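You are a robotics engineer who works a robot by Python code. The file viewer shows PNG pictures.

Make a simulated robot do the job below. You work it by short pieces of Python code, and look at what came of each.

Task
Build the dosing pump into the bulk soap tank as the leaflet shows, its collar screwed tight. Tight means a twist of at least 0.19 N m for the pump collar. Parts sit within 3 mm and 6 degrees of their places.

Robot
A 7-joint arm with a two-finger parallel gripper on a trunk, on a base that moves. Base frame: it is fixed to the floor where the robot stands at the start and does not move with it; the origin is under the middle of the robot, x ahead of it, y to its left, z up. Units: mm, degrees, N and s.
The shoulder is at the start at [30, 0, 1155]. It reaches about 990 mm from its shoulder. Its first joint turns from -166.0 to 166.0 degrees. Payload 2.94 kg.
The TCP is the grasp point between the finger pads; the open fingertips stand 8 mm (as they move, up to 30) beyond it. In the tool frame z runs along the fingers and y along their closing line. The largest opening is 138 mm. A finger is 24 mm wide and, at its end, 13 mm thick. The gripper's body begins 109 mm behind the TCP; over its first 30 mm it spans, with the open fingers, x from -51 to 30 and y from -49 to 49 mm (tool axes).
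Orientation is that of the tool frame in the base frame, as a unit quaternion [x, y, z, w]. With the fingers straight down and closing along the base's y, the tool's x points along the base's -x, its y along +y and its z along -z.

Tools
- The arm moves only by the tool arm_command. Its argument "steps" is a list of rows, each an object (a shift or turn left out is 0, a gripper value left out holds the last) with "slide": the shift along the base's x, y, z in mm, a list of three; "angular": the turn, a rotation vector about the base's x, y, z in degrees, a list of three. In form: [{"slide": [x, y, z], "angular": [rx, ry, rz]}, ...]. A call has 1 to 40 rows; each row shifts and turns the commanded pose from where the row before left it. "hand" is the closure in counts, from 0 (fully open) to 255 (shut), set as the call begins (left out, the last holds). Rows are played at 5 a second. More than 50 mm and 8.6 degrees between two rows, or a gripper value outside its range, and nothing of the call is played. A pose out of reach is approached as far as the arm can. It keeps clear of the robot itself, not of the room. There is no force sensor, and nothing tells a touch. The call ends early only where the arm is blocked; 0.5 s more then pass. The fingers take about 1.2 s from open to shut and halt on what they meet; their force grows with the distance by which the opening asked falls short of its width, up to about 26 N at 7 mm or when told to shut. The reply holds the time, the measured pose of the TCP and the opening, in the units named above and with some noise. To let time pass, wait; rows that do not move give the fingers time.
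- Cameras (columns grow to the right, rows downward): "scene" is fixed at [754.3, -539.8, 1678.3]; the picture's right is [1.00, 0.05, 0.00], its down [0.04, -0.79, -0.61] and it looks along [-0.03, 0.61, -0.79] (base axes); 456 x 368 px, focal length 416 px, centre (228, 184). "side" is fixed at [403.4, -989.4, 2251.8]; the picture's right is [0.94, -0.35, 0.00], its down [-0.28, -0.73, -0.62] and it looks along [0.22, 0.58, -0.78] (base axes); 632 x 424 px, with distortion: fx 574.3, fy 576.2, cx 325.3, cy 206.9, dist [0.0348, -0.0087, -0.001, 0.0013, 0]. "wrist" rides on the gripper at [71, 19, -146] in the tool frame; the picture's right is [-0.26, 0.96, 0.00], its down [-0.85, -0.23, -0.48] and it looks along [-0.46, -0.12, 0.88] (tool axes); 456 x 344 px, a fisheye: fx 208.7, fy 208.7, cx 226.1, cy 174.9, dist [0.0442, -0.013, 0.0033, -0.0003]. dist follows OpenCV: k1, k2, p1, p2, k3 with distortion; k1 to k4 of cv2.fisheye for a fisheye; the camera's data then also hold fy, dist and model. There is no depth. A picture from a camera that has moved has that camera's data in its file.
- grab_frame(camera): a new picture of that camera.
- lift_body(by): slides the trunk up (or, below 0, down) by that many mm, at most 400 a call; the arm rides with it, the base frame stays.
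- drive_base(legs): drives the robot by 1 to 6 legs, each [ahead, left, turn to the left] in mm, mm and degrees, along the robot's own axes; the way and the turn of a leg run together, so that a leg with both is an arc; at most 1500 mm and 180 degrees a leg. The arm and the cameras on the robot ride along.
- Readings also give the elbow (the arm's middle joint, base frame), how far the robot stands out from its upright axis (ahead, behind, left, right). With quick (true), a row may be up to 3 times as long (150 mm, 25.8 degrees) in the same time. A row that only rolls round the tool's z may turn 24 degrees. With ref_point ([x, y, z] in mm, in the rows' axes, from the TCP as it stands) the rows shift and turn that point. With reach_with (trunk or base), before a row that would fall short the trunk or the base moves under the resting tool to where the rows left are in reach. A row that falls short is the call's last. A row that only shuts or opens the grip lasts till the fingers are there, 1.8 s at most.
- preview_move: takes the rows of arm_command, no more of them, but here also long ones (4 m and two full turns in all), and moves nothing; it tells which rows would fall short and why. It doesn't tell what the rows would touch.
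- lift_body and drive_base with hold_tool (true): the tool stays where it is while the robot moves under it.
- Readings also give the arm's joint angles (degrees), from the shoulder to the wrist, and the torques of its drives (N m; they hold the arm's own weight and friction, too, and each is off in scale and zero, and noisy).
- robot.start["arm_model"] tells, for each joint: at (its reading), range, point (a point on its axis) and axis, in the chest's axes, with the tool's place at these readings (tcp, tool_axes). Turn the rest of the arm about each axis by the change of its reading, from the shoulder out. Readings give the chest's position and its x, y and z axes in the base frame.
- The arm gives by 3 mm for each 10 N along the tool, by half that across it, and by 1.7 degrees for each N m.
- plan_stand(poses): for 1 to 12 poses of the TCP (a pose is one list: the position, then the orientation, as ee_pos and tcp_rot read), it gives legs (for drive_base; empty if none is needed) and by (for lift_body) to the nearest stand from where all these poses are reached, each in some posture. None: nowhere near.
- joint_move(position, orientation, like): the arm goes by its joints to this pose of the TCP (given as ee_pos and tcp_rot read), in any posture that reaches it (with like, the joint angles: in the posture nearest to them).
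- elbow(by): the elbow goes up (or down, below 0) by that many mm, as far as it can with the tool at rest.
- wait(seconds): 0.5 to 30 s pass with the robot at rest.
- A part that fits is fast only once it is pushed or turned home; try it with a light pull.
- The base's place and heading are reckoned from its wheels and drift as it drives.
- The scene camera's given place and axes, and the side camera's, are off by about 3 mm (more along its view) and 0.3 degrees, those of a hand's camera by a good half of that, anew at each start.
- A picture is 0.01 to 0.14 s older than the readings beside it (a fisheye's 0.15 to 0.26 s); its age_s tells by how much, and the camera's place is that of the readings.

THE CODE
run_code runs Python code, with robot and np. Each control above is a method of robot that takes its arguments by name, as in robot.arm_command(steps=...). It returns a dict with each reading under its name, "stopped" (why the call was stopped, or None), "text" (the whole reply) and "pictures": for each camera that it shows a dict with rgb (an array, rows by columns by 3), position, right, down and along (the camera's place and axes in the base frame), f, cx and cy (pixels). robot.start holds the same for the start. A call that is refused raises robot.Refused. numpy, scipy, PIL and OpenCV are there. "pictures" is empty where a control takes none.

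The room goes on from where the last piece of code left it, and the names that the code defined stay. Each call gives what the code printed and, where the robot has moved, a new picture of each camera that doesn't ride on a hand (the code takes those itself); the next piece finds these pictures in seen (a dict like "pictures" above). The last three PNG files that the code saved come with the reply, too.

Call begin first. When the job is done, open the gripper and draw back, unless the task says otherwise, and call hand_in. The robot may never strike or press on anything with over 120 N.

Request:
begin()

```text
The code runs in /workdir/runs/start0.
clock: 0.0
ee_pos: [357.6, 242.2, 1156.0]
tcp_rot: [0.0, 1.0, 0.0, 0.0]
opening: 137.8
joint angles: [-33.9, 5.1, 2.9, 104.0, -0.3, 70.9, 36.8]
joint torques: [-0.1, -13.23, 0.07, -7.5, -0.03, -0.04, -0.03]
elbow: [84.4, 38.1, 1510.1]
trunk travel left (down, up): [-375.0, 79.0]
robot x, y, heading: [-2.1, 2.2, 0.1]
stands out: [409.0, 283.0, 336.0, 283.0]
chest position: [-0.5, 0.9, 1155.0]
chest axes: [[1.0, 0.0, 0.0], [0.0, 1.0, 0.0], [0.0, 0.0, 1.0]]
at 0 s; pictures: scene, side
```

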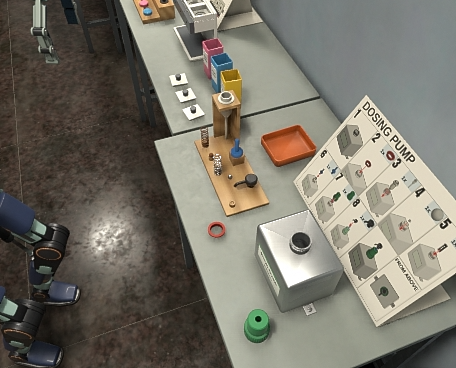

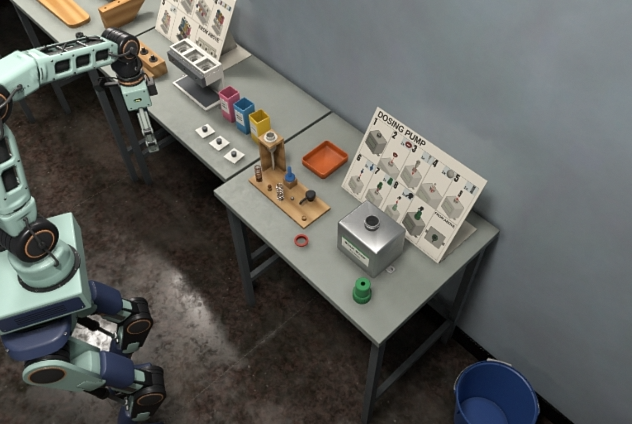

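```python
from PIL import Image
import cv2, json
print(robot.start.keys())
for k,v in robot.start.items():
    if k!='pictures': print(k, v)
for c,p in robot.start['pictures'].items():
    print(c,{k:v for k,v in p.items() if k!='rgb'})
def save(img,name,scale=1,box=None):
    im=Image.fromarray(img)
    if box: im=im.crop(box)
    im=im.resize((int(im.width*scale),int(im.height*scale)),Image.LANCZOS)
    im.save(name)
P=robot.start['pictures']
save(P['scene']['rgb'],'a.png',4,(170,80,456,368))
save(P['side']['rgb'],'b.png',4,(210,90,510,350))
w=robot.grab_frame(camera='wrist')
print(w['text'])
save(w['pictures']['wrist']['rgb'],'c.png',2)
```

```text
dict_keys(['stopped', 'text', 'clock', 'ee_pos', 'tcp_rot', 'opening', 'joint angles', 'joint torques', 'elbow', 'trunk travel left (down, up)', 'robot x, y, heading', 'stands out', 'chest position', 'chest axes', 'pictures', 'arm_model'])
stopped None
text clock: 0.0
ee_pos: [357.6, 242.2, 1156.0]
tcp_rot: [0.0, 1.0, 0.0, 0.0]
opening: 137.8
joint angles: [-33.9, 5.1, 2.9, 104.0, -0.3, 70.9, 36.8]
joint torques: [-0.1, -13.23, 0.07, -7.5, -0.03, -0.04, -0.03]
elbow: [84.4, 38.1, 1510.1]
trunk travel left (down, up): [-375.0, 79.0]
robot x, y, heading: [-2.1, 2.2, 0.1]
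stands out: [409.0, 283.0, 336.0, 283.0]
chest position: [-0.5, 0.9, 1155.0]
chest axes: [[1.0, 0.0, 0.0], [0.0, 1.0, 0.0], [0.0, 0.0, 1.0]]
clock 0.0
ee_pos [357.6, 242.2, 1156.0]
tcp_rot [0.0, 1.0, 0.0, 0.0]
opening 137.8
joint angles [-33.9, 5.1, 2.9, 104.0, -0.3, 70.9, 36.8]
joint torques [-0.1, -13.23, 0.07, -7.5, -0.03, -0.04, -0.03]
elbow [84.4, 38.1, 1510.1]
trunk travel left (down, up) [-375.0, 79.0]
robot x, y, heading [-2.1, 2.2, 0.1]
stands out [409.0, 283.0, 336.0, 283.0]
chest position [-0.5, 0.9, 1155.0]
chest axes [[1.0, 0.0, 0.0], [0.0, 1.0, 0.0], [0.0, 0.0, 1.0]]
arm_model {'at': [-33.86, 5.09, 2.88, 103.98, -0.27, 70.94, 36.82], 'range': [[-164.0, 164.0], [-84.0, 118.0], [-147.0, 147.0], [2.0, 147.0], [-164.0, 164.0], [-115.0, 115.0], [-172.0, 172.0]], 'point': [[30.0, 0.0, -140.0], [30.0, 0.0, 0.0], [38.0, 5.3, 107.6], [83.8, 38.2, 355.6], [177.6, 108.2, 351.3], [357.7, 243.0, 273.6], [357.7, 243.0, 203.6]], 'axis': [[0.0, 0.0, -1.0], [-0.5571, 0.8304, 0.0], [0.0737, 0.0494, 0.9961], [-0.598, 0.8014, 0.0045], [0.7566, 0.5664, -0.3266], [-0.5993, 0.8005, 0.0], [-0.0001, 0.0, -1.0]], 'slides': [False, False, False, False, False, False, False], 'tcp': [357.7, 243.0, 1.6], 'tool_axes': [[-1.0, 0.0001, 0.0001], [0.0001, 1.0, 0.0], [-0.0001, 0.0, -1.0]]}
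scene {'position': array([ 754.3, -539.8, 1678.3]), 'right': array([0.9987, 0.051 , 0.    ]), 'down': array([ 0.0404, -0.7913, -0.6101]), 'along': array([-0.0311,  0.6093, -0.7923]), 'f': 416.1, 'cx': 228.0, 'cy': 184.0, 'age_s': 0.081}
wrist {'position': array([ 286.5,  261.9, 1300.7]), 'right': array([2.617e-01, 9.651e-01, 3.000e-04]), 'down': array([ 0.849 , -0.2304,  0.4756]), 'along': array([ 0.459 , -0.1241, -0.8797]), 'f': 208.7, 'cx': 226.1, 'cy': 174.9, 'fy': 208.7, 'dist': array([ 0.0442, -0.013 ,  0.0033, -0.0003]), 'model': 'fisheye', 'age_s': 0.212}
side {'position': array([ 403.4, -989.4, 2251.8]), 'right': array([ 0.935 , -0.3546,  0.    ]), 'down': array([-0.277 , -0.7302, -0.6245]), 'along': array([ 0.2215,  0.5839, -0.781 ]), 'f': 574.3, 'cx': 325.3, 'cy': 206.9, 'fy': 576.2, 'dist': array([ 0.0348, -0.0087, -0.001 ,  0.0013,  0.    ]), 'model': 'radial', 'age_s': 0.057}
taken
at 0 s; pictures: a.png, b.png, c.png
```

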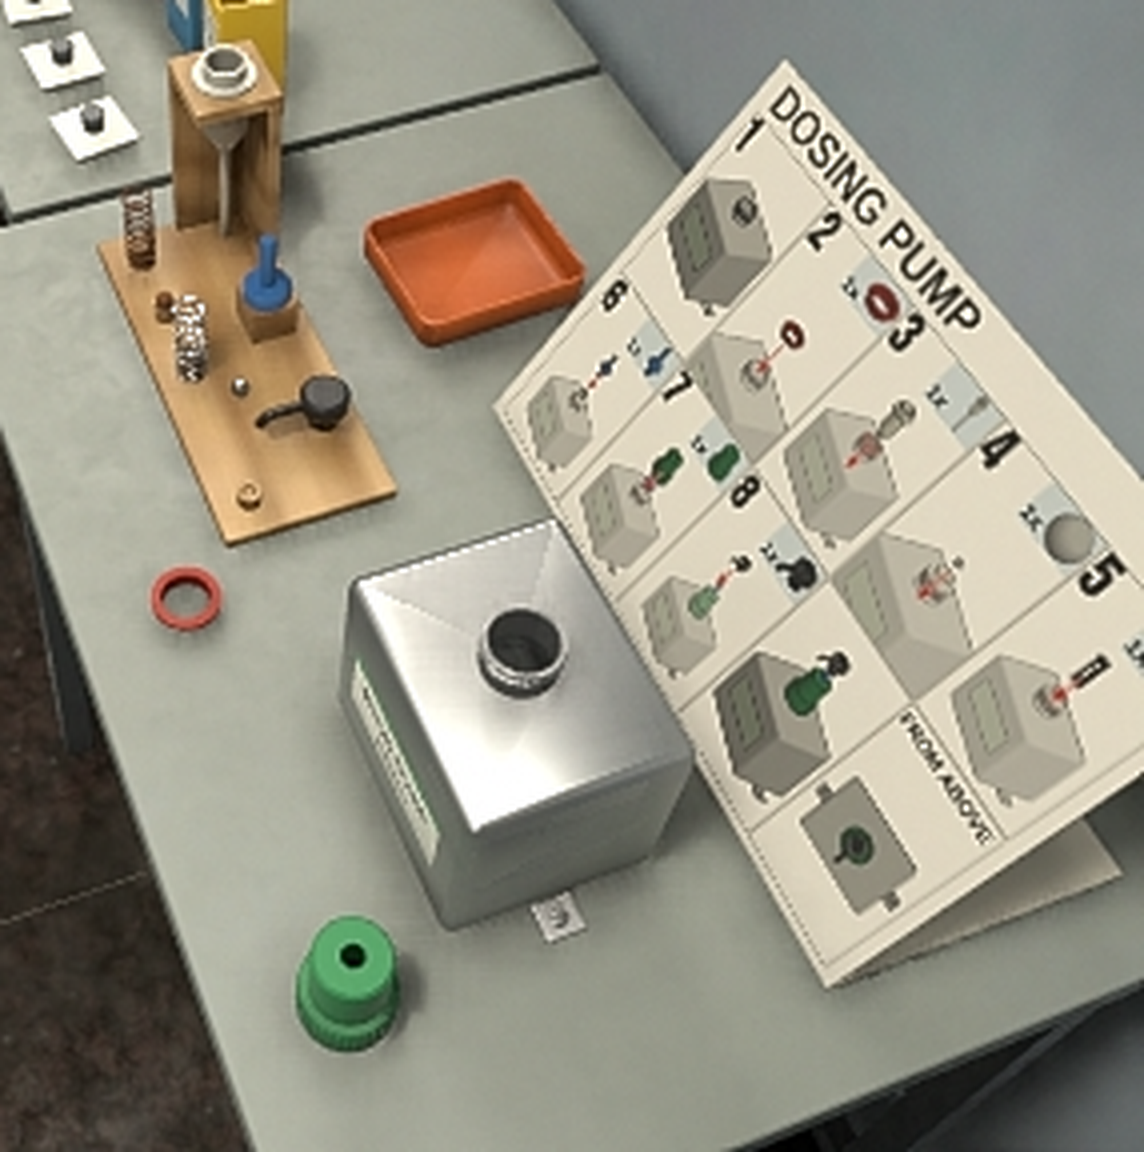

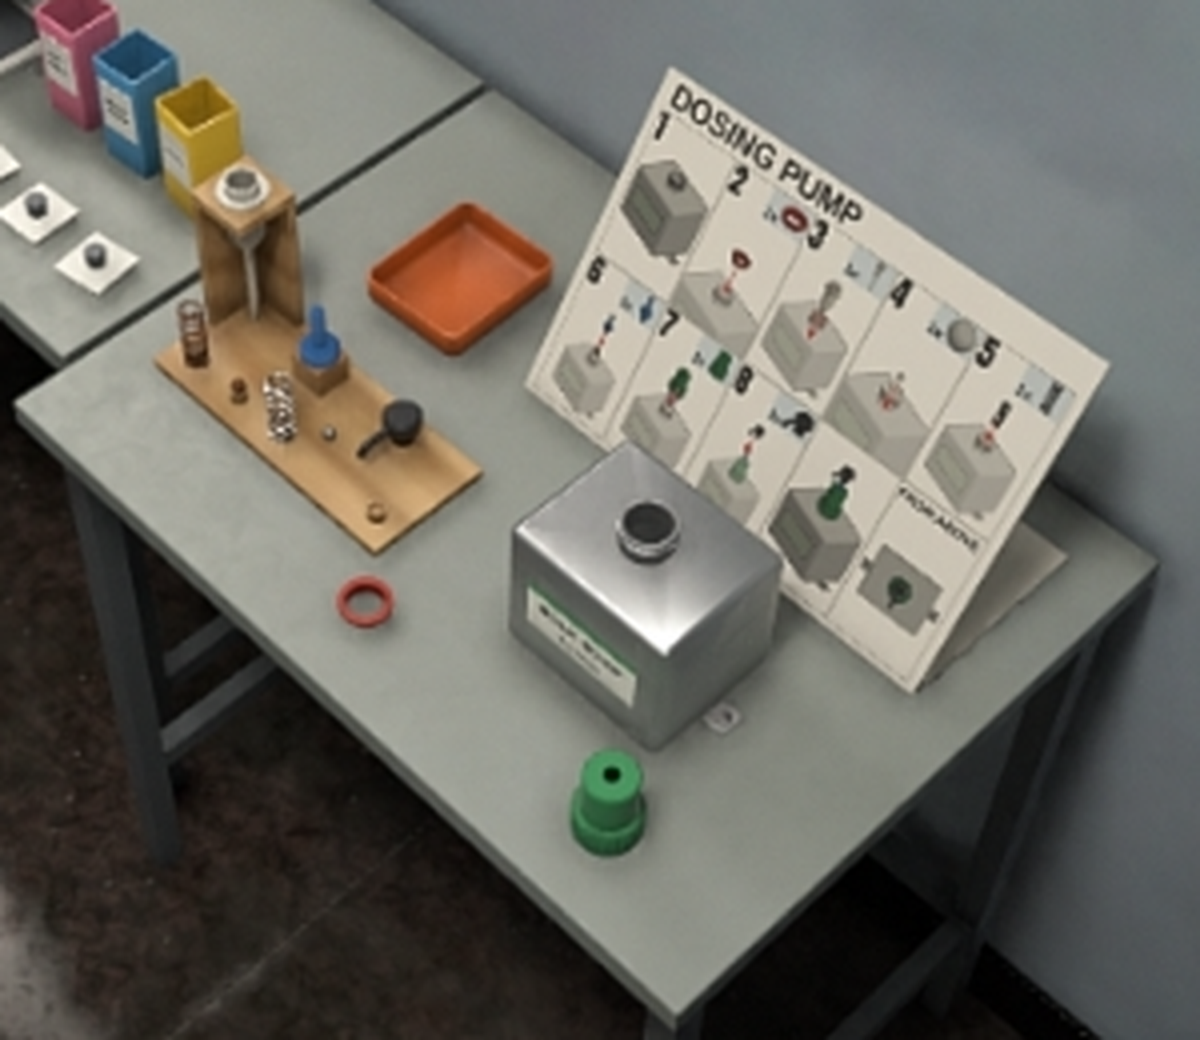

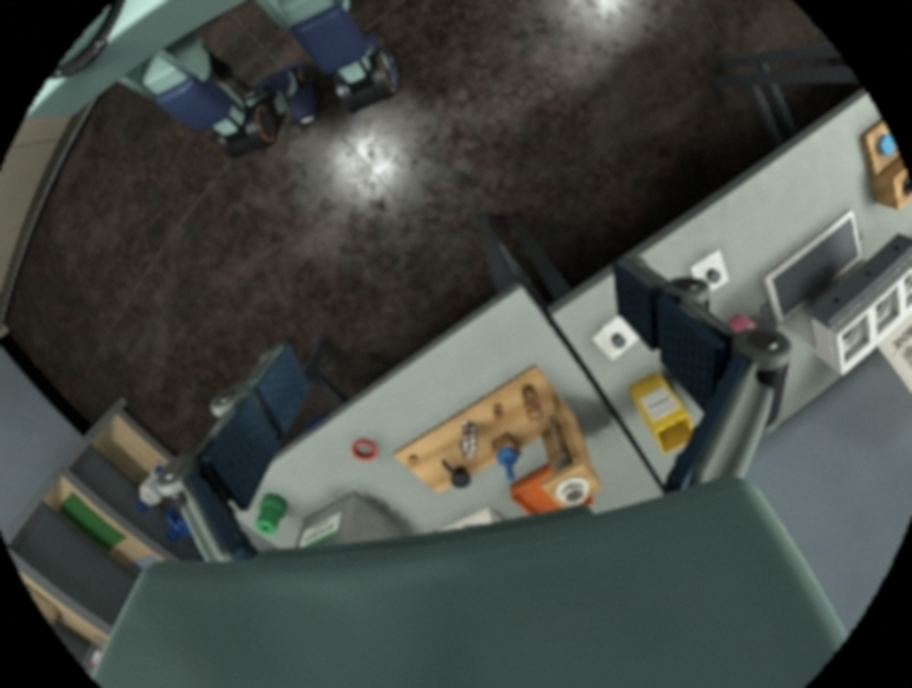

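```python
from scipy.spatial.transform import Rotation as R
from scipy.optimize import least_squares
np.set_printoptions(precision=2,suppress=True,linewidth=150)
def camM(p): return np.array([p['right'],p['down'],p['along']],float)
def ray(p,uv):
    uv=np.array(uv,float).reshape(-1,1,2)
    K=np.array([[p['f'],0,p['cx']],[0,p.get('fy',p['f']),p['cy']],[0,0,1.]])
    m=p.get('model')
    if m=='fisheye':
        xd=(uv[:,0,0]-p['cx'])/p['f']; yd=(uv[:,0,1]-p['cy'])/p['fy']
        td=np.hypot(xd,yd); t=td.copy(); k=p['dist']
        for i in range(20):
            t=td/(1+k[0]*t**2+k[1]*t**4+k[2]*t**6+k[3]*t**8)
        s=np.sin(t)/np.maximum(td,1e-9)
        d=np.stack([xd*s,yd*s,np.cos(t)],1)
    else:
        n=cv2.undistortPoints(uv,K,np.array(p['dist'],float) if m else None).reshape(-1,2)
        d=np.c_[n,np.ones(len(n))]
    d=d@camM(p); d/=np.linalg.norm(d,axis=1,keepdims=True)
    return d if len(d)>1 else d[0]
def proj(p,X):
    X=np.array(X,float).reshape(-1,3)
    c=(X-p['position'])@camM(p).T
    m=p.get('model')
    if m=='fisheye':
        r=np.hypot(c[:,0],c[:,1]); t=np.arctan2(r,c[:,2]); k=p['dist']
        td=t*(1+k[0]*t**2+k[1]*t**4+k[2]*t**6+k[3]*t**8)
        uv=np.stack([p['f']*td*c[:,0]/np.maximum(r,1e-9)+p['cx'],p['fy']*td*c[:,1]/np.maximum(r,1e-9)+p['cy']],1)
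    else:
        K=np.array([[p['f'],0,p['cx']],[0,p.get('fy',p['f']),p['cy']],[0,0,1.]])
        uv=cv2.projectPoints(c,np.zeros(3),np.zeros(3),K,np.array(p['dist'],float) if m else None)[0].reshape(-1,2)
    return uv if len(uv)>1 else uv[0]
def tri(obs):
    A=np.zeros((3,3));b=np.zeros(3)
    for p,uv in obs:
        d=ray(p,uv);M=np.eye(3)-np.outer(d,d);A+=M;b+=M@p['position']
    X=np.linalg.solve(A,b)
    res=[np.linalg.norm(np.cross(ray(p,uv),X-p['position'])) for p,uv in obs]
    return X,np.array(res)
def onz(p,uv,z):
    d=ray(p,uv)
    if d.ndim==1: return p['position']+d*(z-p['position'][2])/d[2]
    return p['position']+d*((z-p['position'][2])/d[:,2])[:,None]
S0=P['scene'];D0=P['side']
def a(u,v): return (170+u/4-0.5,80+v/4-0.5)
def b(u,v): return (210+u/4-0.5,90+v/4-0.5)
pts={'ring':((186,598),(366,601)),'neck':((524,642),(649,524)),'collartop':((352,955),(611,774)),
'body':((225,62),(242,182)),'pistontop':((268,238),(317,308)),'head':((326,392),(403,412)),'ball':((240,386),(329,433)),
'boardFR':((228,543),(377,551)),'boardBR':((396,492),(482,472)),'boardFL':((97,245),(154,361)),
'leafTL':((786,60),(670,68)),'leafBL':((493,405),(526,386)),'leafBR':((828,986),(914,692)),
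'tankFR':((476,828),(666,654)),'tankFL':((352,582),(513,529)),'tankBL':((553,521),(630,445)),'lug':((558,915),(724,716)),
'sp1':((140,197),(190,305)),'sp2':((190,305),(279,380)),'ball2':((166,303),(238,387)),'ball3':((249,493),(376,511))}
for k,(u,v) in pts.items():
    print(k,*tri([(S0,a(*u)),(D0,b(*v))]))
```

```text
ring [697.34  -7.59 808.56] [2.62 2.62]
neck [ 875.83 -117.11  958.96] [1.63 1.63]
collartop [ 796.77 -245.73  867.94] [1.27 1.27]
body [706.36 306.94 962.12] [3.11 3.11]
pistontop [738.43 224.85 885.32] [3.57 3.57]
head [779.56 135.58 837.64] [3.69 3.69]
ball [722.85 157.62 811.68] [3.01 3.01]
boardFR [720.89  33.71 809.04] [2.89 2.89]
boardBR [826.19  79.09 807.56] [2.92 2.92]
boardFL [612.73 293.2  799.57] [3.19 3.19]
leafTL [1038.09  231.84 1040.06] [2.48 2.48]
leafBL [890.69 147.55 813.21] [1.99 1.99]
leafBR [1045.07 -234.24  822.12] [0.67 0.67]
tankFR [ 852.36 -203.79  929.39] [0.97 0.97]
tankFL [792.08 -69.03 932.04] [2.13 2.13]
tankBL [899.48 -30.02 937.66] [0.91 0.91]
lug [ 909.89 -198.77  811.67] [0.59 0.59]
sp1 [647.86 286.09 859.52] [4.96 4.96]
sp2 [689.66 175.47 871.25] [3.08 3.08]
ball2 [668.04 230.2  811.22] [3.71 3.71]
ball3 [732.55  70.16 811.25] [2.28 2.28]
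at 0 s; pictures: none, as the robot has not moved
```

```python
for uv in [(18,405),(678,1015),(1158,562),(490,90)]:
    print(onz(D0,b(*uv),800))
for uv in [(154,140),(233,367),(320,97)]:
    print(onz(S0,uv,800))
q=[0,1,0,0]
print(robot.plan_stand(poses=[[876,-117,1200]+q,[876,-117,950]+q,[797,-245,830]+q,[706,307,1200]+q,[697,-7,810]+q]))
```

```text
[494.96 290.25 800.  ]
[ 783.72 -397.85  800.  ]
[1289.64 -182.67  800.  ]
[998.24 508.58 800.  ]
[497.27 285.54 800.  ]
[ 753.2  -322.92  800.  ]
[993.8  498.75 800.  ]
{'stopped': None, 'text': 'legs: [[375.0, 0.0, 0.0]]\nby: 0.0', 'legs': [[375.0, 0.0, 0.0]], 'by': 0.0, 'pictures': {}}
at 0 s; pictures: scene, side
```

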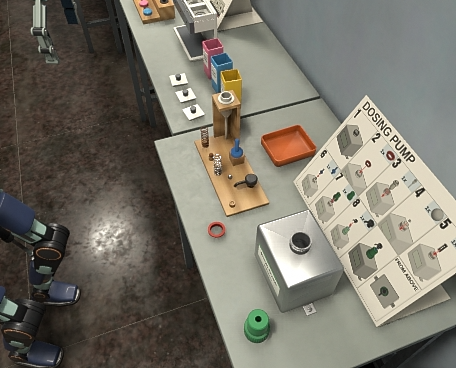

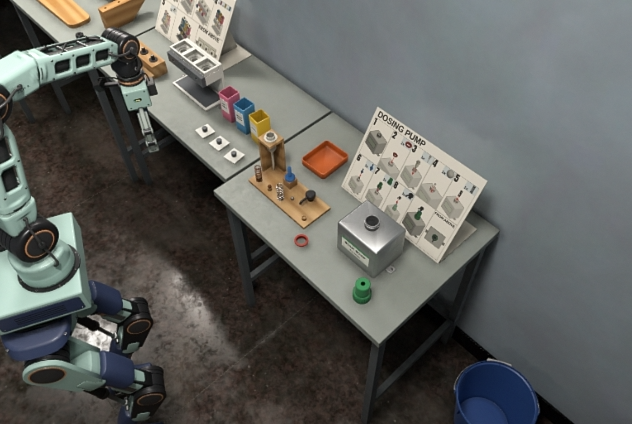

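```python
r=robot.drive_base(legs=[[0,0,22.7],[0,-262,0],[185,0,0]])
print(r['text'])
```

```text
clock: 5.5
ee_pos: [507.2, 192.7, 1156.7]
tcp_rot: [-0.198, 0.98, 0.0, 0.0]
opening: 137.8
joint angles: [-33.9, 5.1, 2.9, 104.0, -0.3, 70.9, 36.8]
joint torques: [0.07, -12.9, 0.32, -7.94, 0.05, 0.03, -0.1]
elbow: [333.6, -103.1, 1509.5]
trunk travel left (down, up): [-375.0, 79.0]
robot x, y, heading: [272.3, -167.1, 23.0]
stands out: [409.0, 283.0, 336.0, 283.0]
chest position: [272.1, -169.9, 1154.3]
chest axes: [[0.9219, 0.3875, -0.0003], [-0.3875, 0.9219, 0.0], [0.0003, 0.0001, 1.0]]
at 5 s; pictures: scene, side
```

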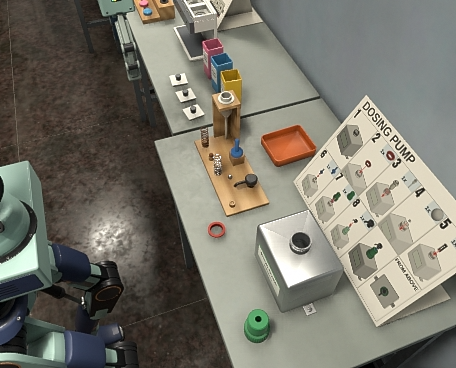

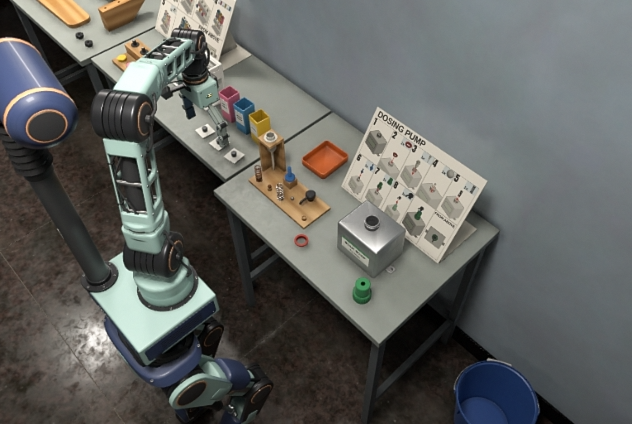

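```python
TH=22.8
NN=np.array([np.cos(np.radians(TH)),np.sin(np.radians(TH)),0]);TT=np.array([-NN[1],NN[0],0]);ZZ=np.array([0,0,1.])
def T(n,t,z): return n*NN+t*TT+z*ZZ
def Ti(X): X=np.array(X); return np.stack([X@NN,X@TT,X[...,2]],-1)
RD=R.from_quat([0,1,0,0])
def ori(yaw=0,tilt=0):
    # yaw relative to table normal; tilt>0: fingers point outward (+n)
    return R.from_rotvec(-TT*np.radians(tilt))*R.from_euler('z',TH+yaw,degrees=True)*RD
class St: pass
st=St(); st.p=np.array(r['ee_pos']); st.R=ori(0.1); st.last=r
def show(r):
    Rm=R.from_quat(r['tcp_rot']); e=(Rm*ori().inv()).as_rotvec(degrees=True)
    print('t',r['clock'],'meas',Ti(r['ee_pos']),'cmd',Ti(st.p),'rot',np.array([e@NN,e@TT,e[2]]),'open',r['opening'],'q',r['joint angles'],'stopped',r['stopped'])
def mv(p=None,Rt=None,step=30,astep=7,hand=None,pad=0,quiet=False,**kw):
    p=st.p.copy() if p is None else np.array(p,float); Rt=st.R if Rt is None else Rt
    d=p-st.p; rv=(Rt*st.R.inv()).as_rotvec(degrees=True)
    n=int(max(1,np.ceil(np.linalg.norm(d)/step-1e-6),np.ceil(np.linalg.norm(rv)/astep-1e-6)))
    rows=[{'slide':(d/n).tolist(),'angular':(rv/n).tolist()}]*n+[{'slide':[0,0,0],'angular':[0,0,0]}]*pad
    for i in range(0,len(rows),40):
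        k=dict(steps=rows[i:i+40],**kw)
        if hand is not None: k['hand']=int(hand)
        r=robot.arm_command(**k)
        if r['stopped']:
            print('STOPPED',r['text']); st.p=np.array(r['ee_pos']); st.R=R.from_quat(r['tcp_rot']); st.last=r; raise RuntimeError('stopped')
    st.p=p; st.R=Rt; st.last=r
    if not quiet: show(r)
    return r
def wr(n=1):
    ps=[robot.grab_frame(camera='wrist')['pictures']['wrist'] for i in range(n)]
    p=dict(ps[-1])
    if n>1:
        p['rgb']=np.mean([x['rgb'] for x in ps],0).round().astype(np.uint8)
        for k in ['position','right','down','along']: p[k]=np.mean([x[k] for x in ps],0)
    return p
print(Ti(st.p))
r=mv(T(700,-100,1080),ori(0))
print(r['text']); print(r['pictures'].keys())
W1=wr(); save(W1['rgb'],'a.png',2.5)
```

```text
[ 542.24  -18.9  1156.7 ]
t 7.4 meas [ 700.11 -101.65 1078.4 ] cmd [ 700. -100. 1080.] rot [0.   0.   0.04] open 137.8 q [-20.5, 24.6, -2.9, 90.5, 1.4, 64.9, 17.3] stopped None
clock: 7.4
ee_pos: [684.8, 177.6, 1078.4]
tcp_rot: [-0.198, 0.98, 0.0, 0.0]
opening: 137.8
joint angles: [-20.5, 24.6, -2.9, 90.5, 1.4, 64.9, 17.3]
joint torques: [-0.56, -20.35, -0.44, -7.34, -0.13, -0.16, 0.01]
elbow: [430.1, -36.3, 1467.7]
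joints allow a turn about the tool's z of: [200.0, -230.0]
trunk travel left (down, up): [-375.0, 79.0]
robot x, y, heading: [272.8, -166.9, 23.0]
stands out: [567.0, 283.0, 283.0, 283.0]
chest position: [272.4, -169.8, 1154.3]
chest axes: [[0.9218, 0.3876, 0.0001], [-0.3876, 0.9218, 0.0], [0.0, 0.0, 1.0]]
dict_keys([])
at 7 s; pictures: scene, side, a.png
```

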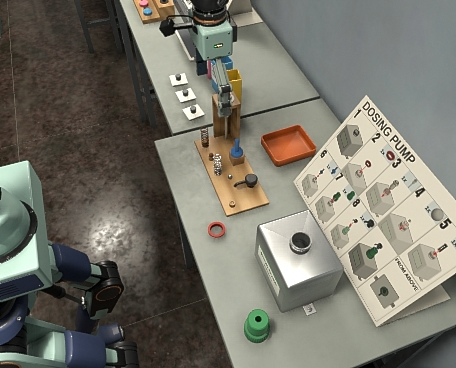

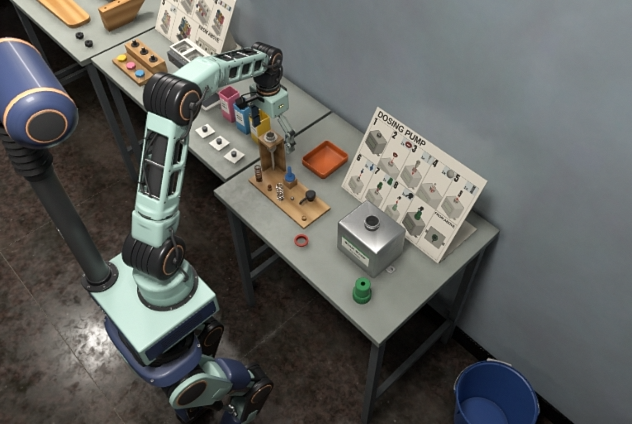

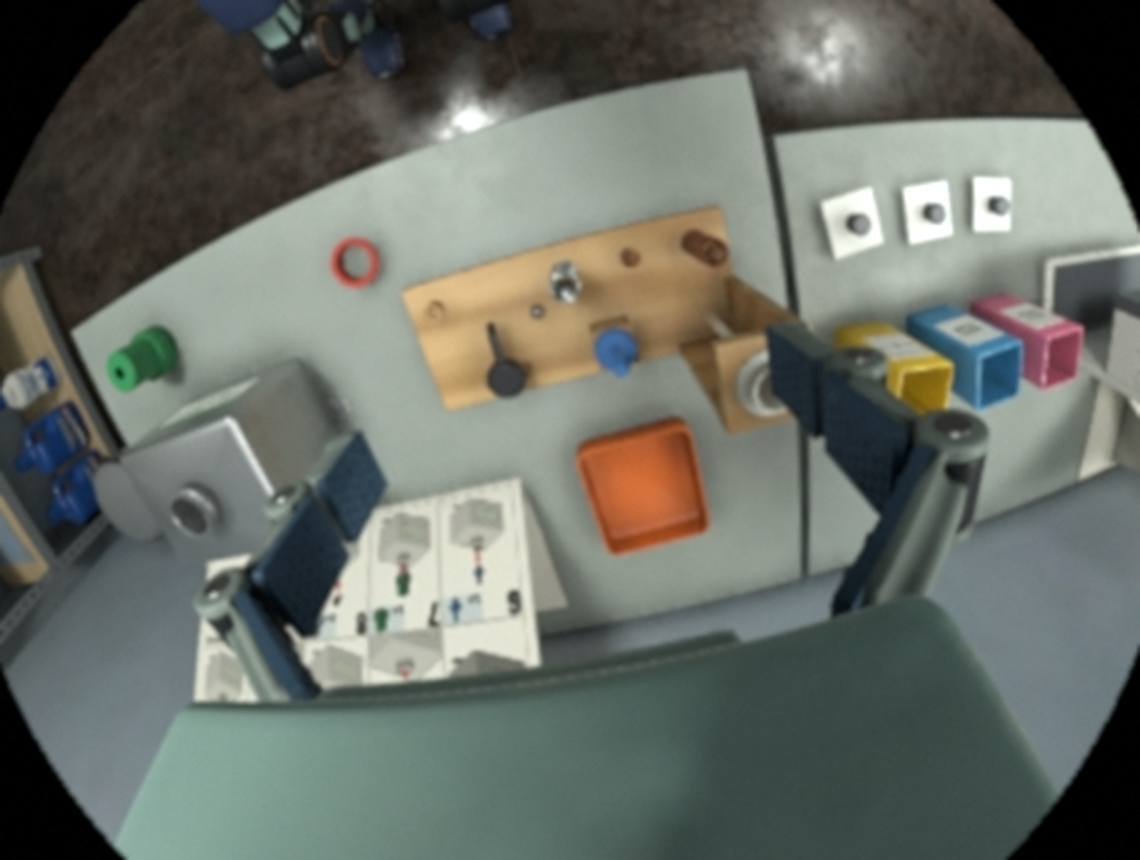

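```python
CAM=np.array([71,19,-146.])
def camat(C,Rt): return np.array(C)-Rt.apply(CAM)
LO=T(879,-190,810); LU=T(0.592,0,0.806); LN=T(-0.806,0,0.592)
def leaf(t,s): return T(879,t,810)+s*LU
def planeview(p,O,ex,ey,w,h,s):
    u,v=np.meshgrid(np.arange(int(w*s)),np.arange(int(h*s)))
    X=O+(u.ravel()[:,None]/s)*ex+(v.ravel()[:,None]/s)*ey
    uv=proj(p,X).astype(np.float32).reshape(u.shape+(2,))
    return cv2.remap(p['rgb'],uv[...,0],uv[...,1],cv2.INTER_CUBIC)
Rt=ori(0,35)
C=leaf(-300,190)+LN*225
print(Ti(camat(C,Rt)))
r=mv(T(760,-250,1100),Rt)
r=mv(camat(C,Rt),Rt,step=20)
robot.wait(seconds=0.5)
L1=wr(6); save(L1['rgb'][::-1,::-1],'a.png',2.5)
save(planeview(L1,leaf(-170,300),-TT,-LU,300,310,4),'b.png')
```

```text
[ 952.03 -319.   1017.47]
t 9.1 meas [ 760.53 -250.82 1099.6 ] cmd [ 760. -250. 1100.] rot [ -0.03 -34.9    0.05] open 137.8 q [-8.3, 9.0, -7.1, 117.9, 0.5, 18.3, 1.2] stopped None
t 12.2 meas [ 954.   -320.86 1015.1 ] cmd [ 952.03 -319.   1017.47] rot [ -0.12 -34.74   0.03] open 137.8 q [5.8, 43.0, 0.1, 78.9, 7.6, 23.7, -11.7] stopped None
at 13 s; pictures: scene, side, a.png, b.png
```

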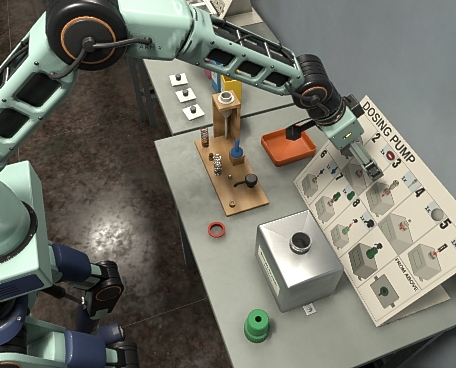

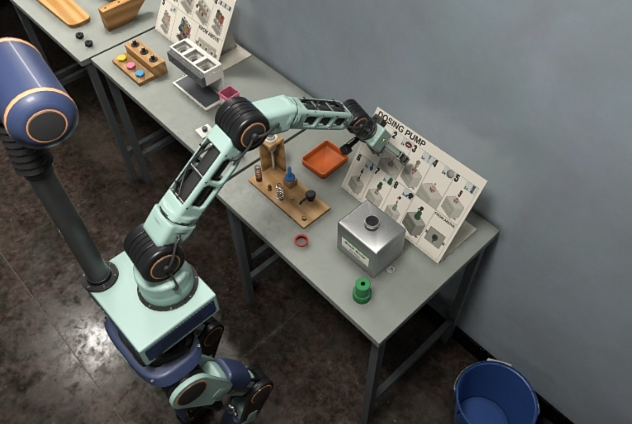

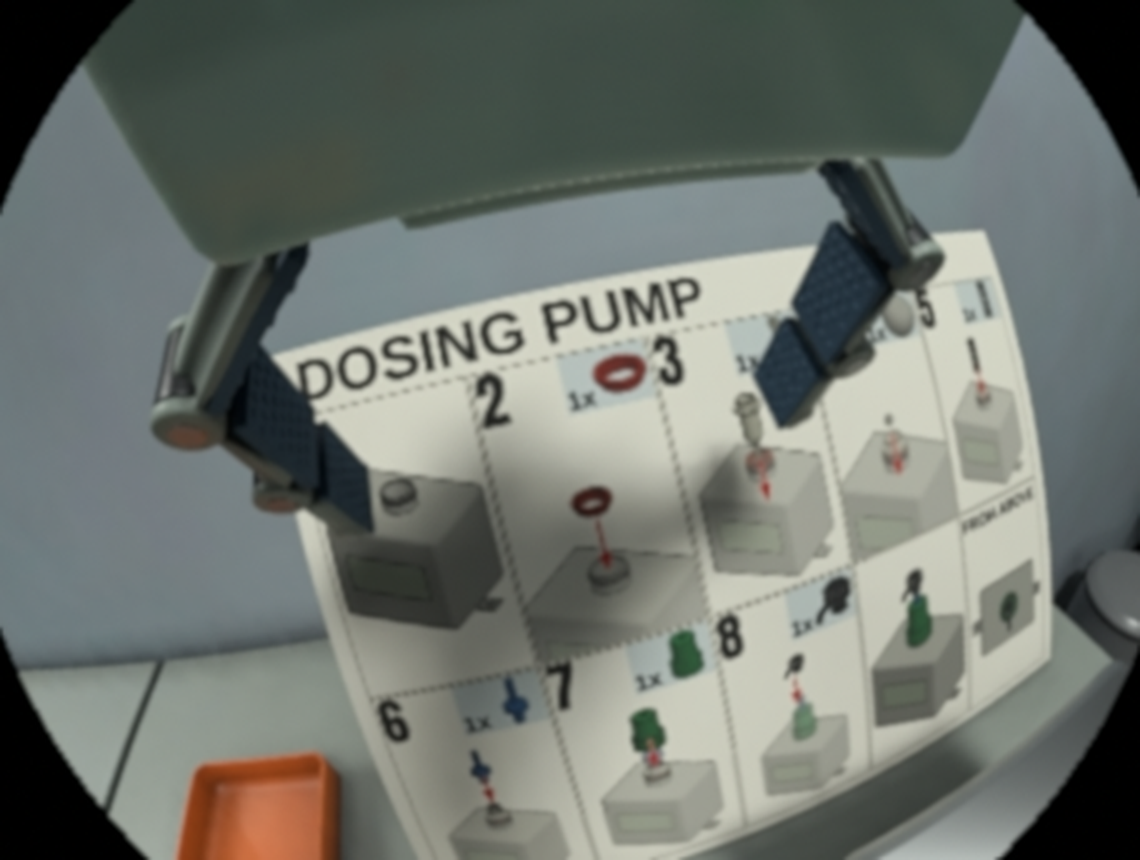

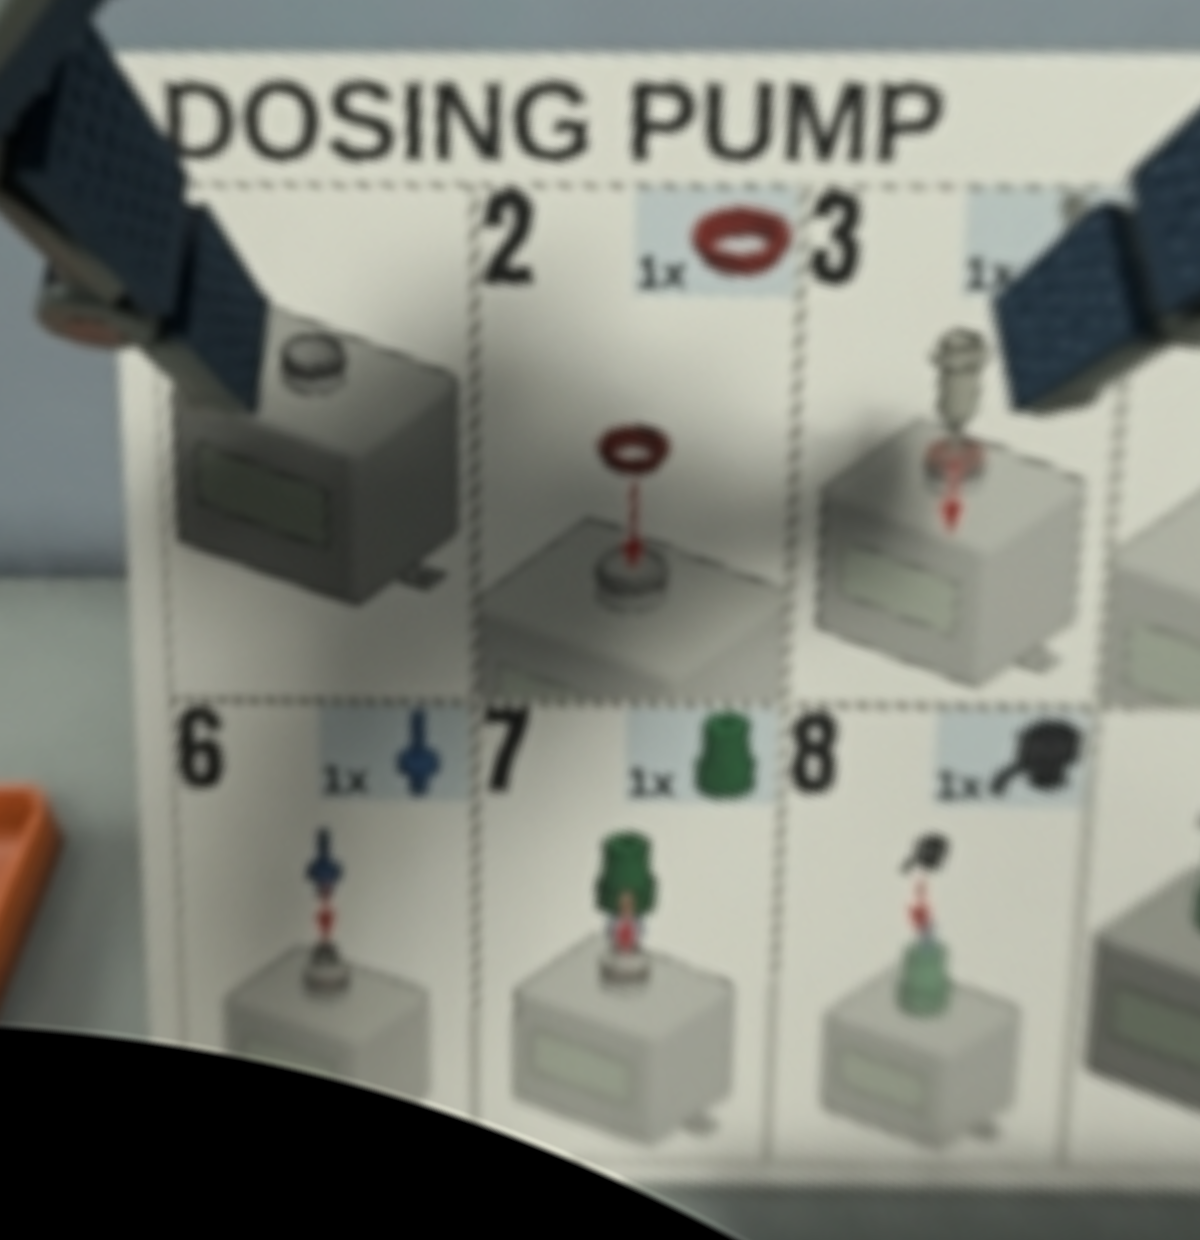

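```python
C=leaf(-510,190)+LN*215
r=mv(camat(C,Rt),Rt,step=25)
robot.wait(seconds=0.5)
L2=wr(8); save(L2['rgb'][::-1,::-1],'a.png',2.5)
def sharp(im,s=4,k=1.2):
    f=im.astype(np.float32); g=cv2.GaussianBlur(f,(0,0),s); return np.clip(f+k*(f-g),0,255).astype(np.uint8)
save(sharp(planeview(L2,leaf(-350,300),-TT,-LU,280,310,4)),'b.png')
save(sharp(planeview(S0,leaf(-350,300),-TT,-LU,280,310,4)),'c.png')
```

```text
t 14.9 meas [ 959.41 -529.67 1011.7 ] cmd [ 960.09 -529.   1011.55] rot [ -0.03 -34.9    0.05] open 137.8 q [29.5, 54.6, 10.5, 58.5, 10.0, 36.0, -32.3] stopped None
at 15 s; pictures: scene, side, a.png, b.png, c.png
```

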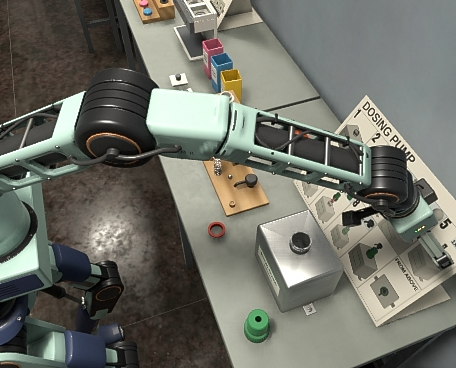

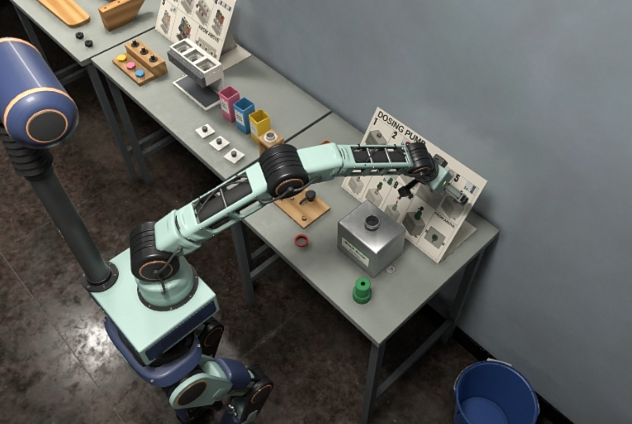

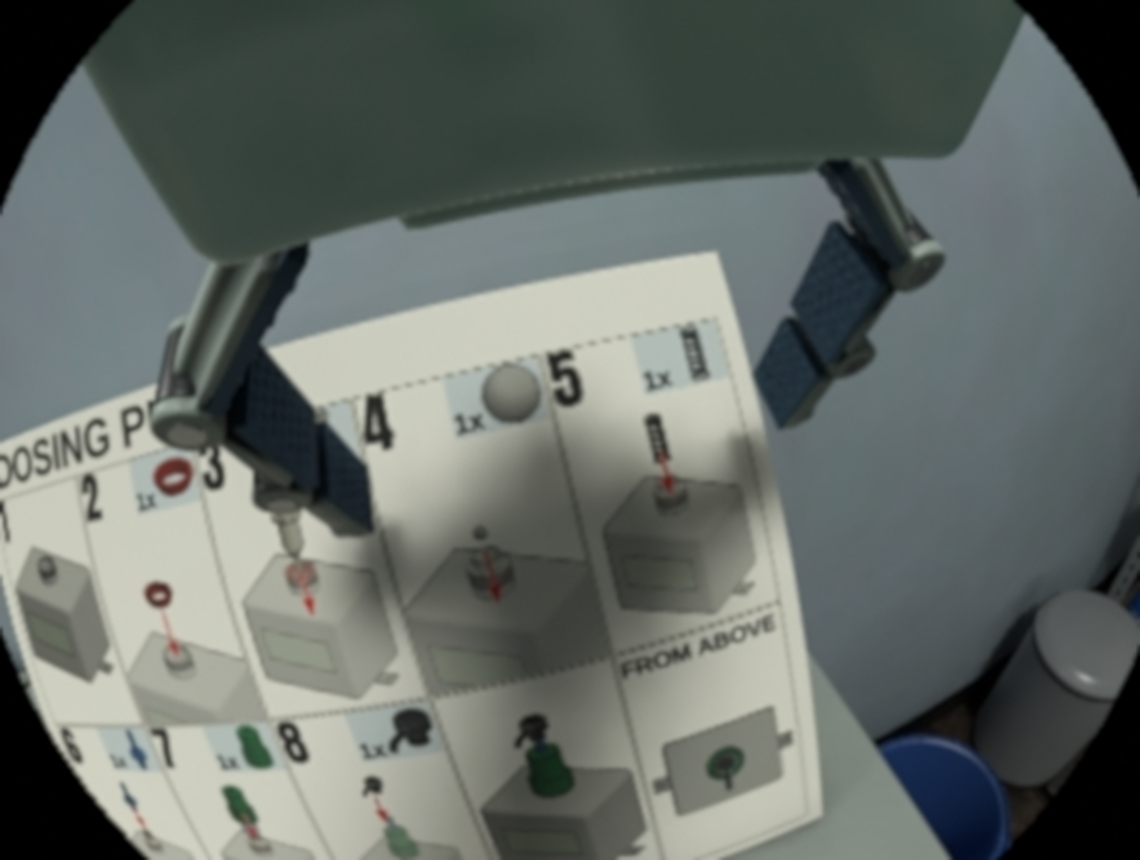

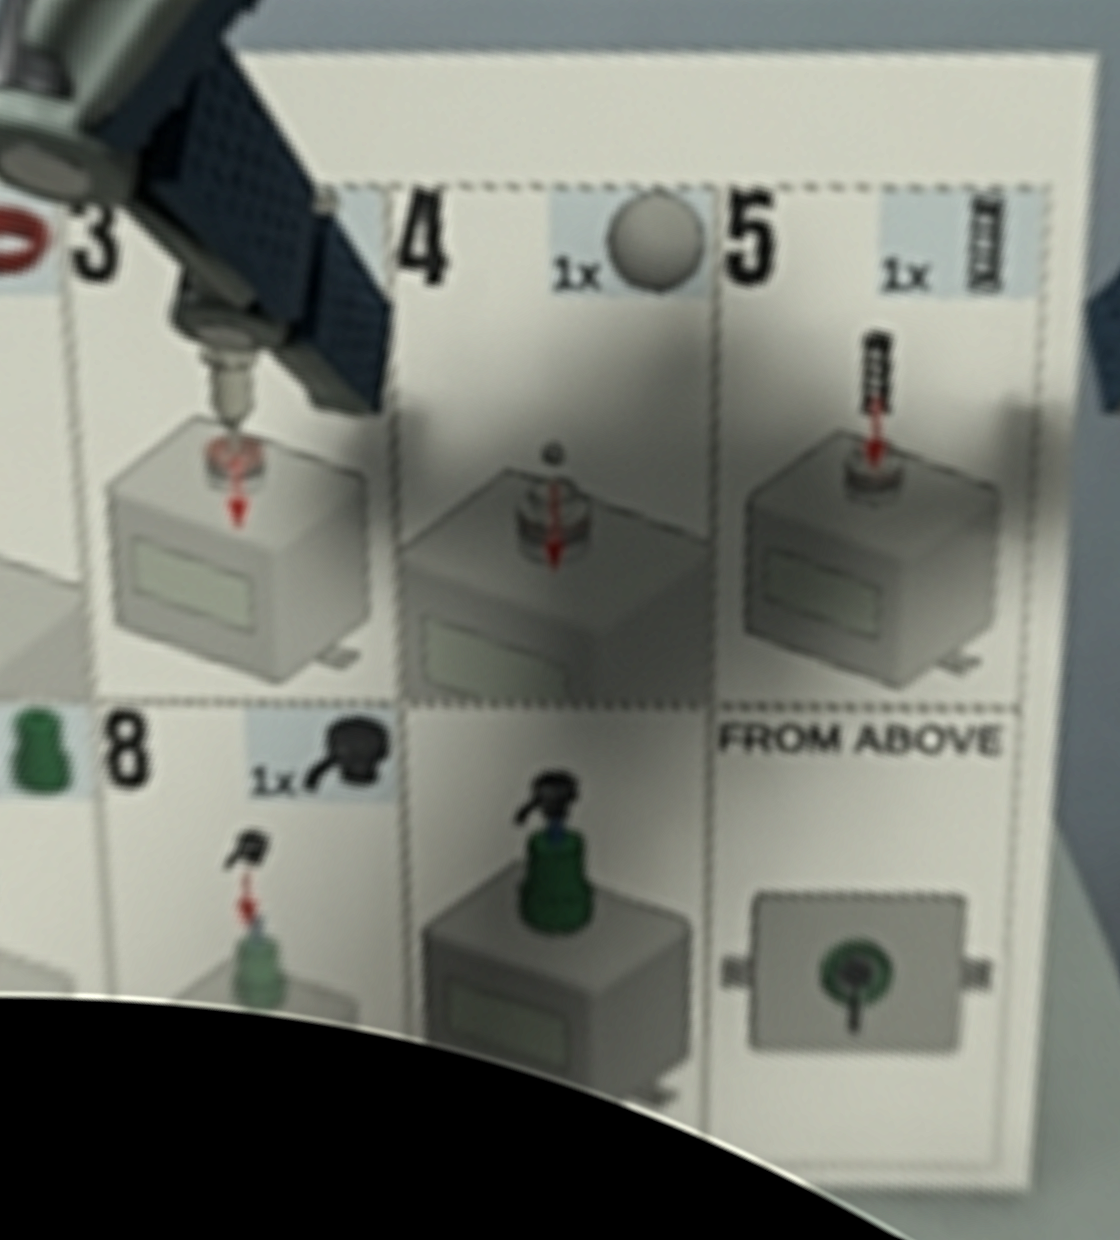

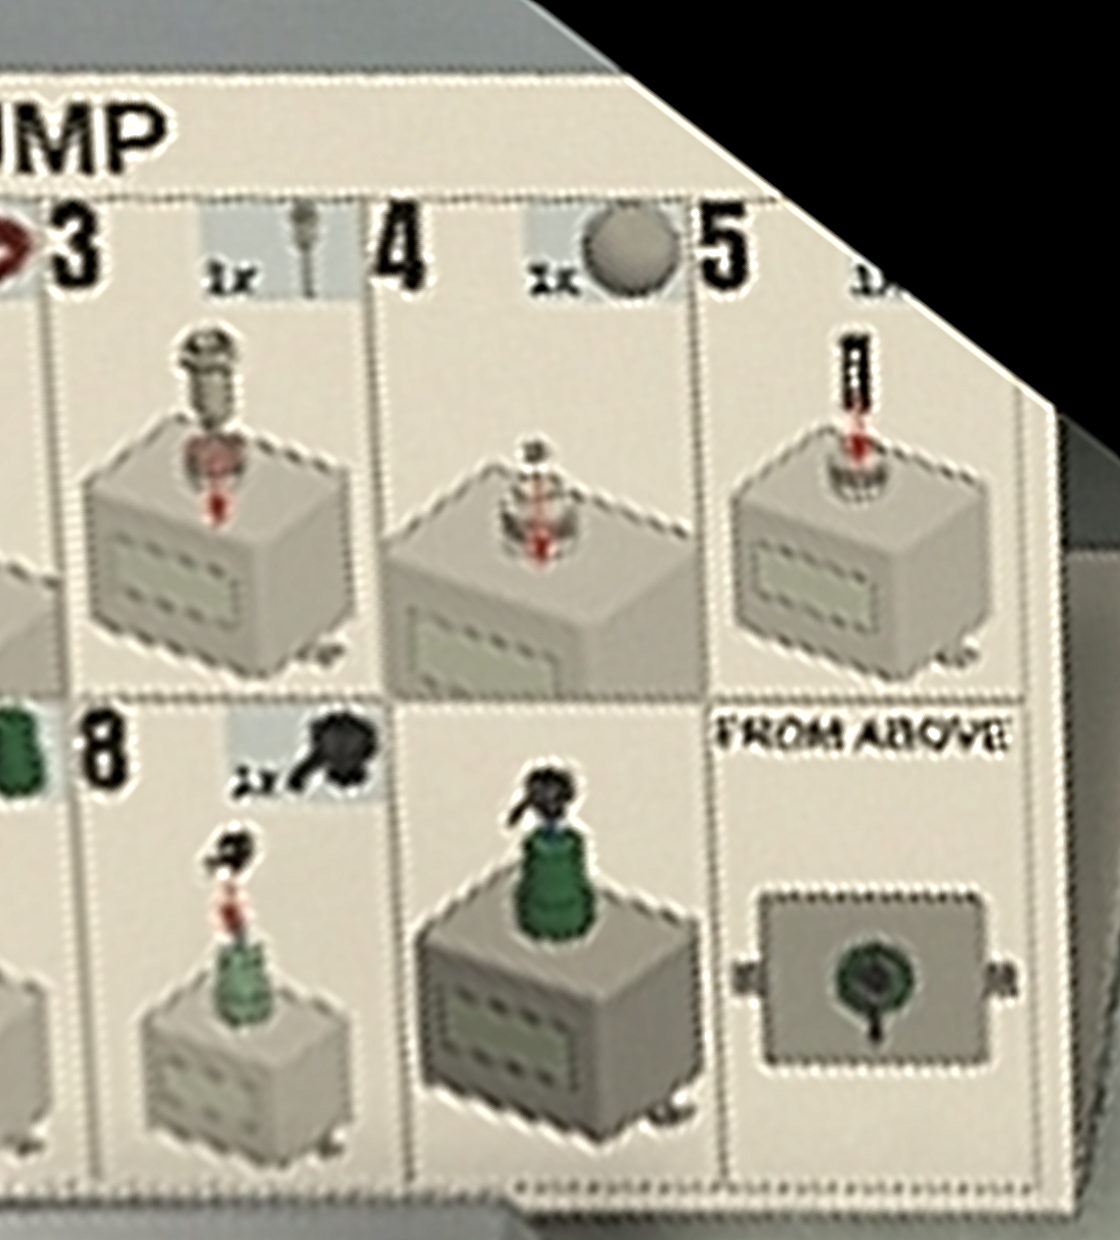

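```python
r=mv(st.p+LN*70,step=25)
r=mv(T(764,-443,1080),ori(0))
r=mv(T(764,-443,1010),ori(0),step=20)
robot.wait(seconds=0.5)
N1=wr(6); save(N1['rgb'],'a.png',2.5)
def crop(p,X,h=50,s=8,name='b.png',marks=None,sh=True):
    u,v=proj(p,X); u0=int(round(u-h)); v0=int(round(v-h))
    M=np.array([[s,0,(-u0+0.5)*s-0.5],[0,s,(-v0+0.5)*s-0.5]])
    im=cv2.warpAffine(p['rgb'],M,(int(2*h*s),int(2*h*s)),flags=cv2.INTER_CUBIC)
    if sh: im=sharp(im,s*1.0,1.0)
    im=np.ascontiguousarray(im)
    if marks is not None:
        for mk,col in marks:
            for q in proj(p,mk).reshape(-1,2):
                x,y=M@np.r_[q,1]; cv2.circle(im,(int(round(x)),int(round(y))),1,col,-1)
    if name: Image.fromarray(im).save(name); print(name,'origin',u0,v0,'scale',s)
    return im
crop(N1,T(764,-443,955),50,10);
```

```text
t 16.4 meas [ 904.89 -529.32 1051.9 ] cmd [ 903.67 -529.   1052.99] rot [ -0.06 -35.01  -0.06] open 137.8 q [34.4, 42.9, 13.0, 74.0, 11.7, 32.7, -35.3] stopped None
t 18.1 meas [ 767.39 -444.29 1079.8 ] cmd [ 764. -443. 1080.] rot [ 0.11 -0.02 -0.2 ] open 137.8 q [19.8, 35.6, 2.2, 72.6, -1.2, 71.8, -17.5] stopped None
t 19.5 meas [ 766.82 -443.07 1009.  ] cmd [ 764. -443. 1010.] rot [ 0.2  -0.16 -0.07] open 137.8 q [19.6, 39.1, 2.1, 78.5, -1.2, 62.4, -17.4] stopped None
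b.png origin 174 94 scale 10
at 20 s; pictures: scene, side, a.png, b.png
```

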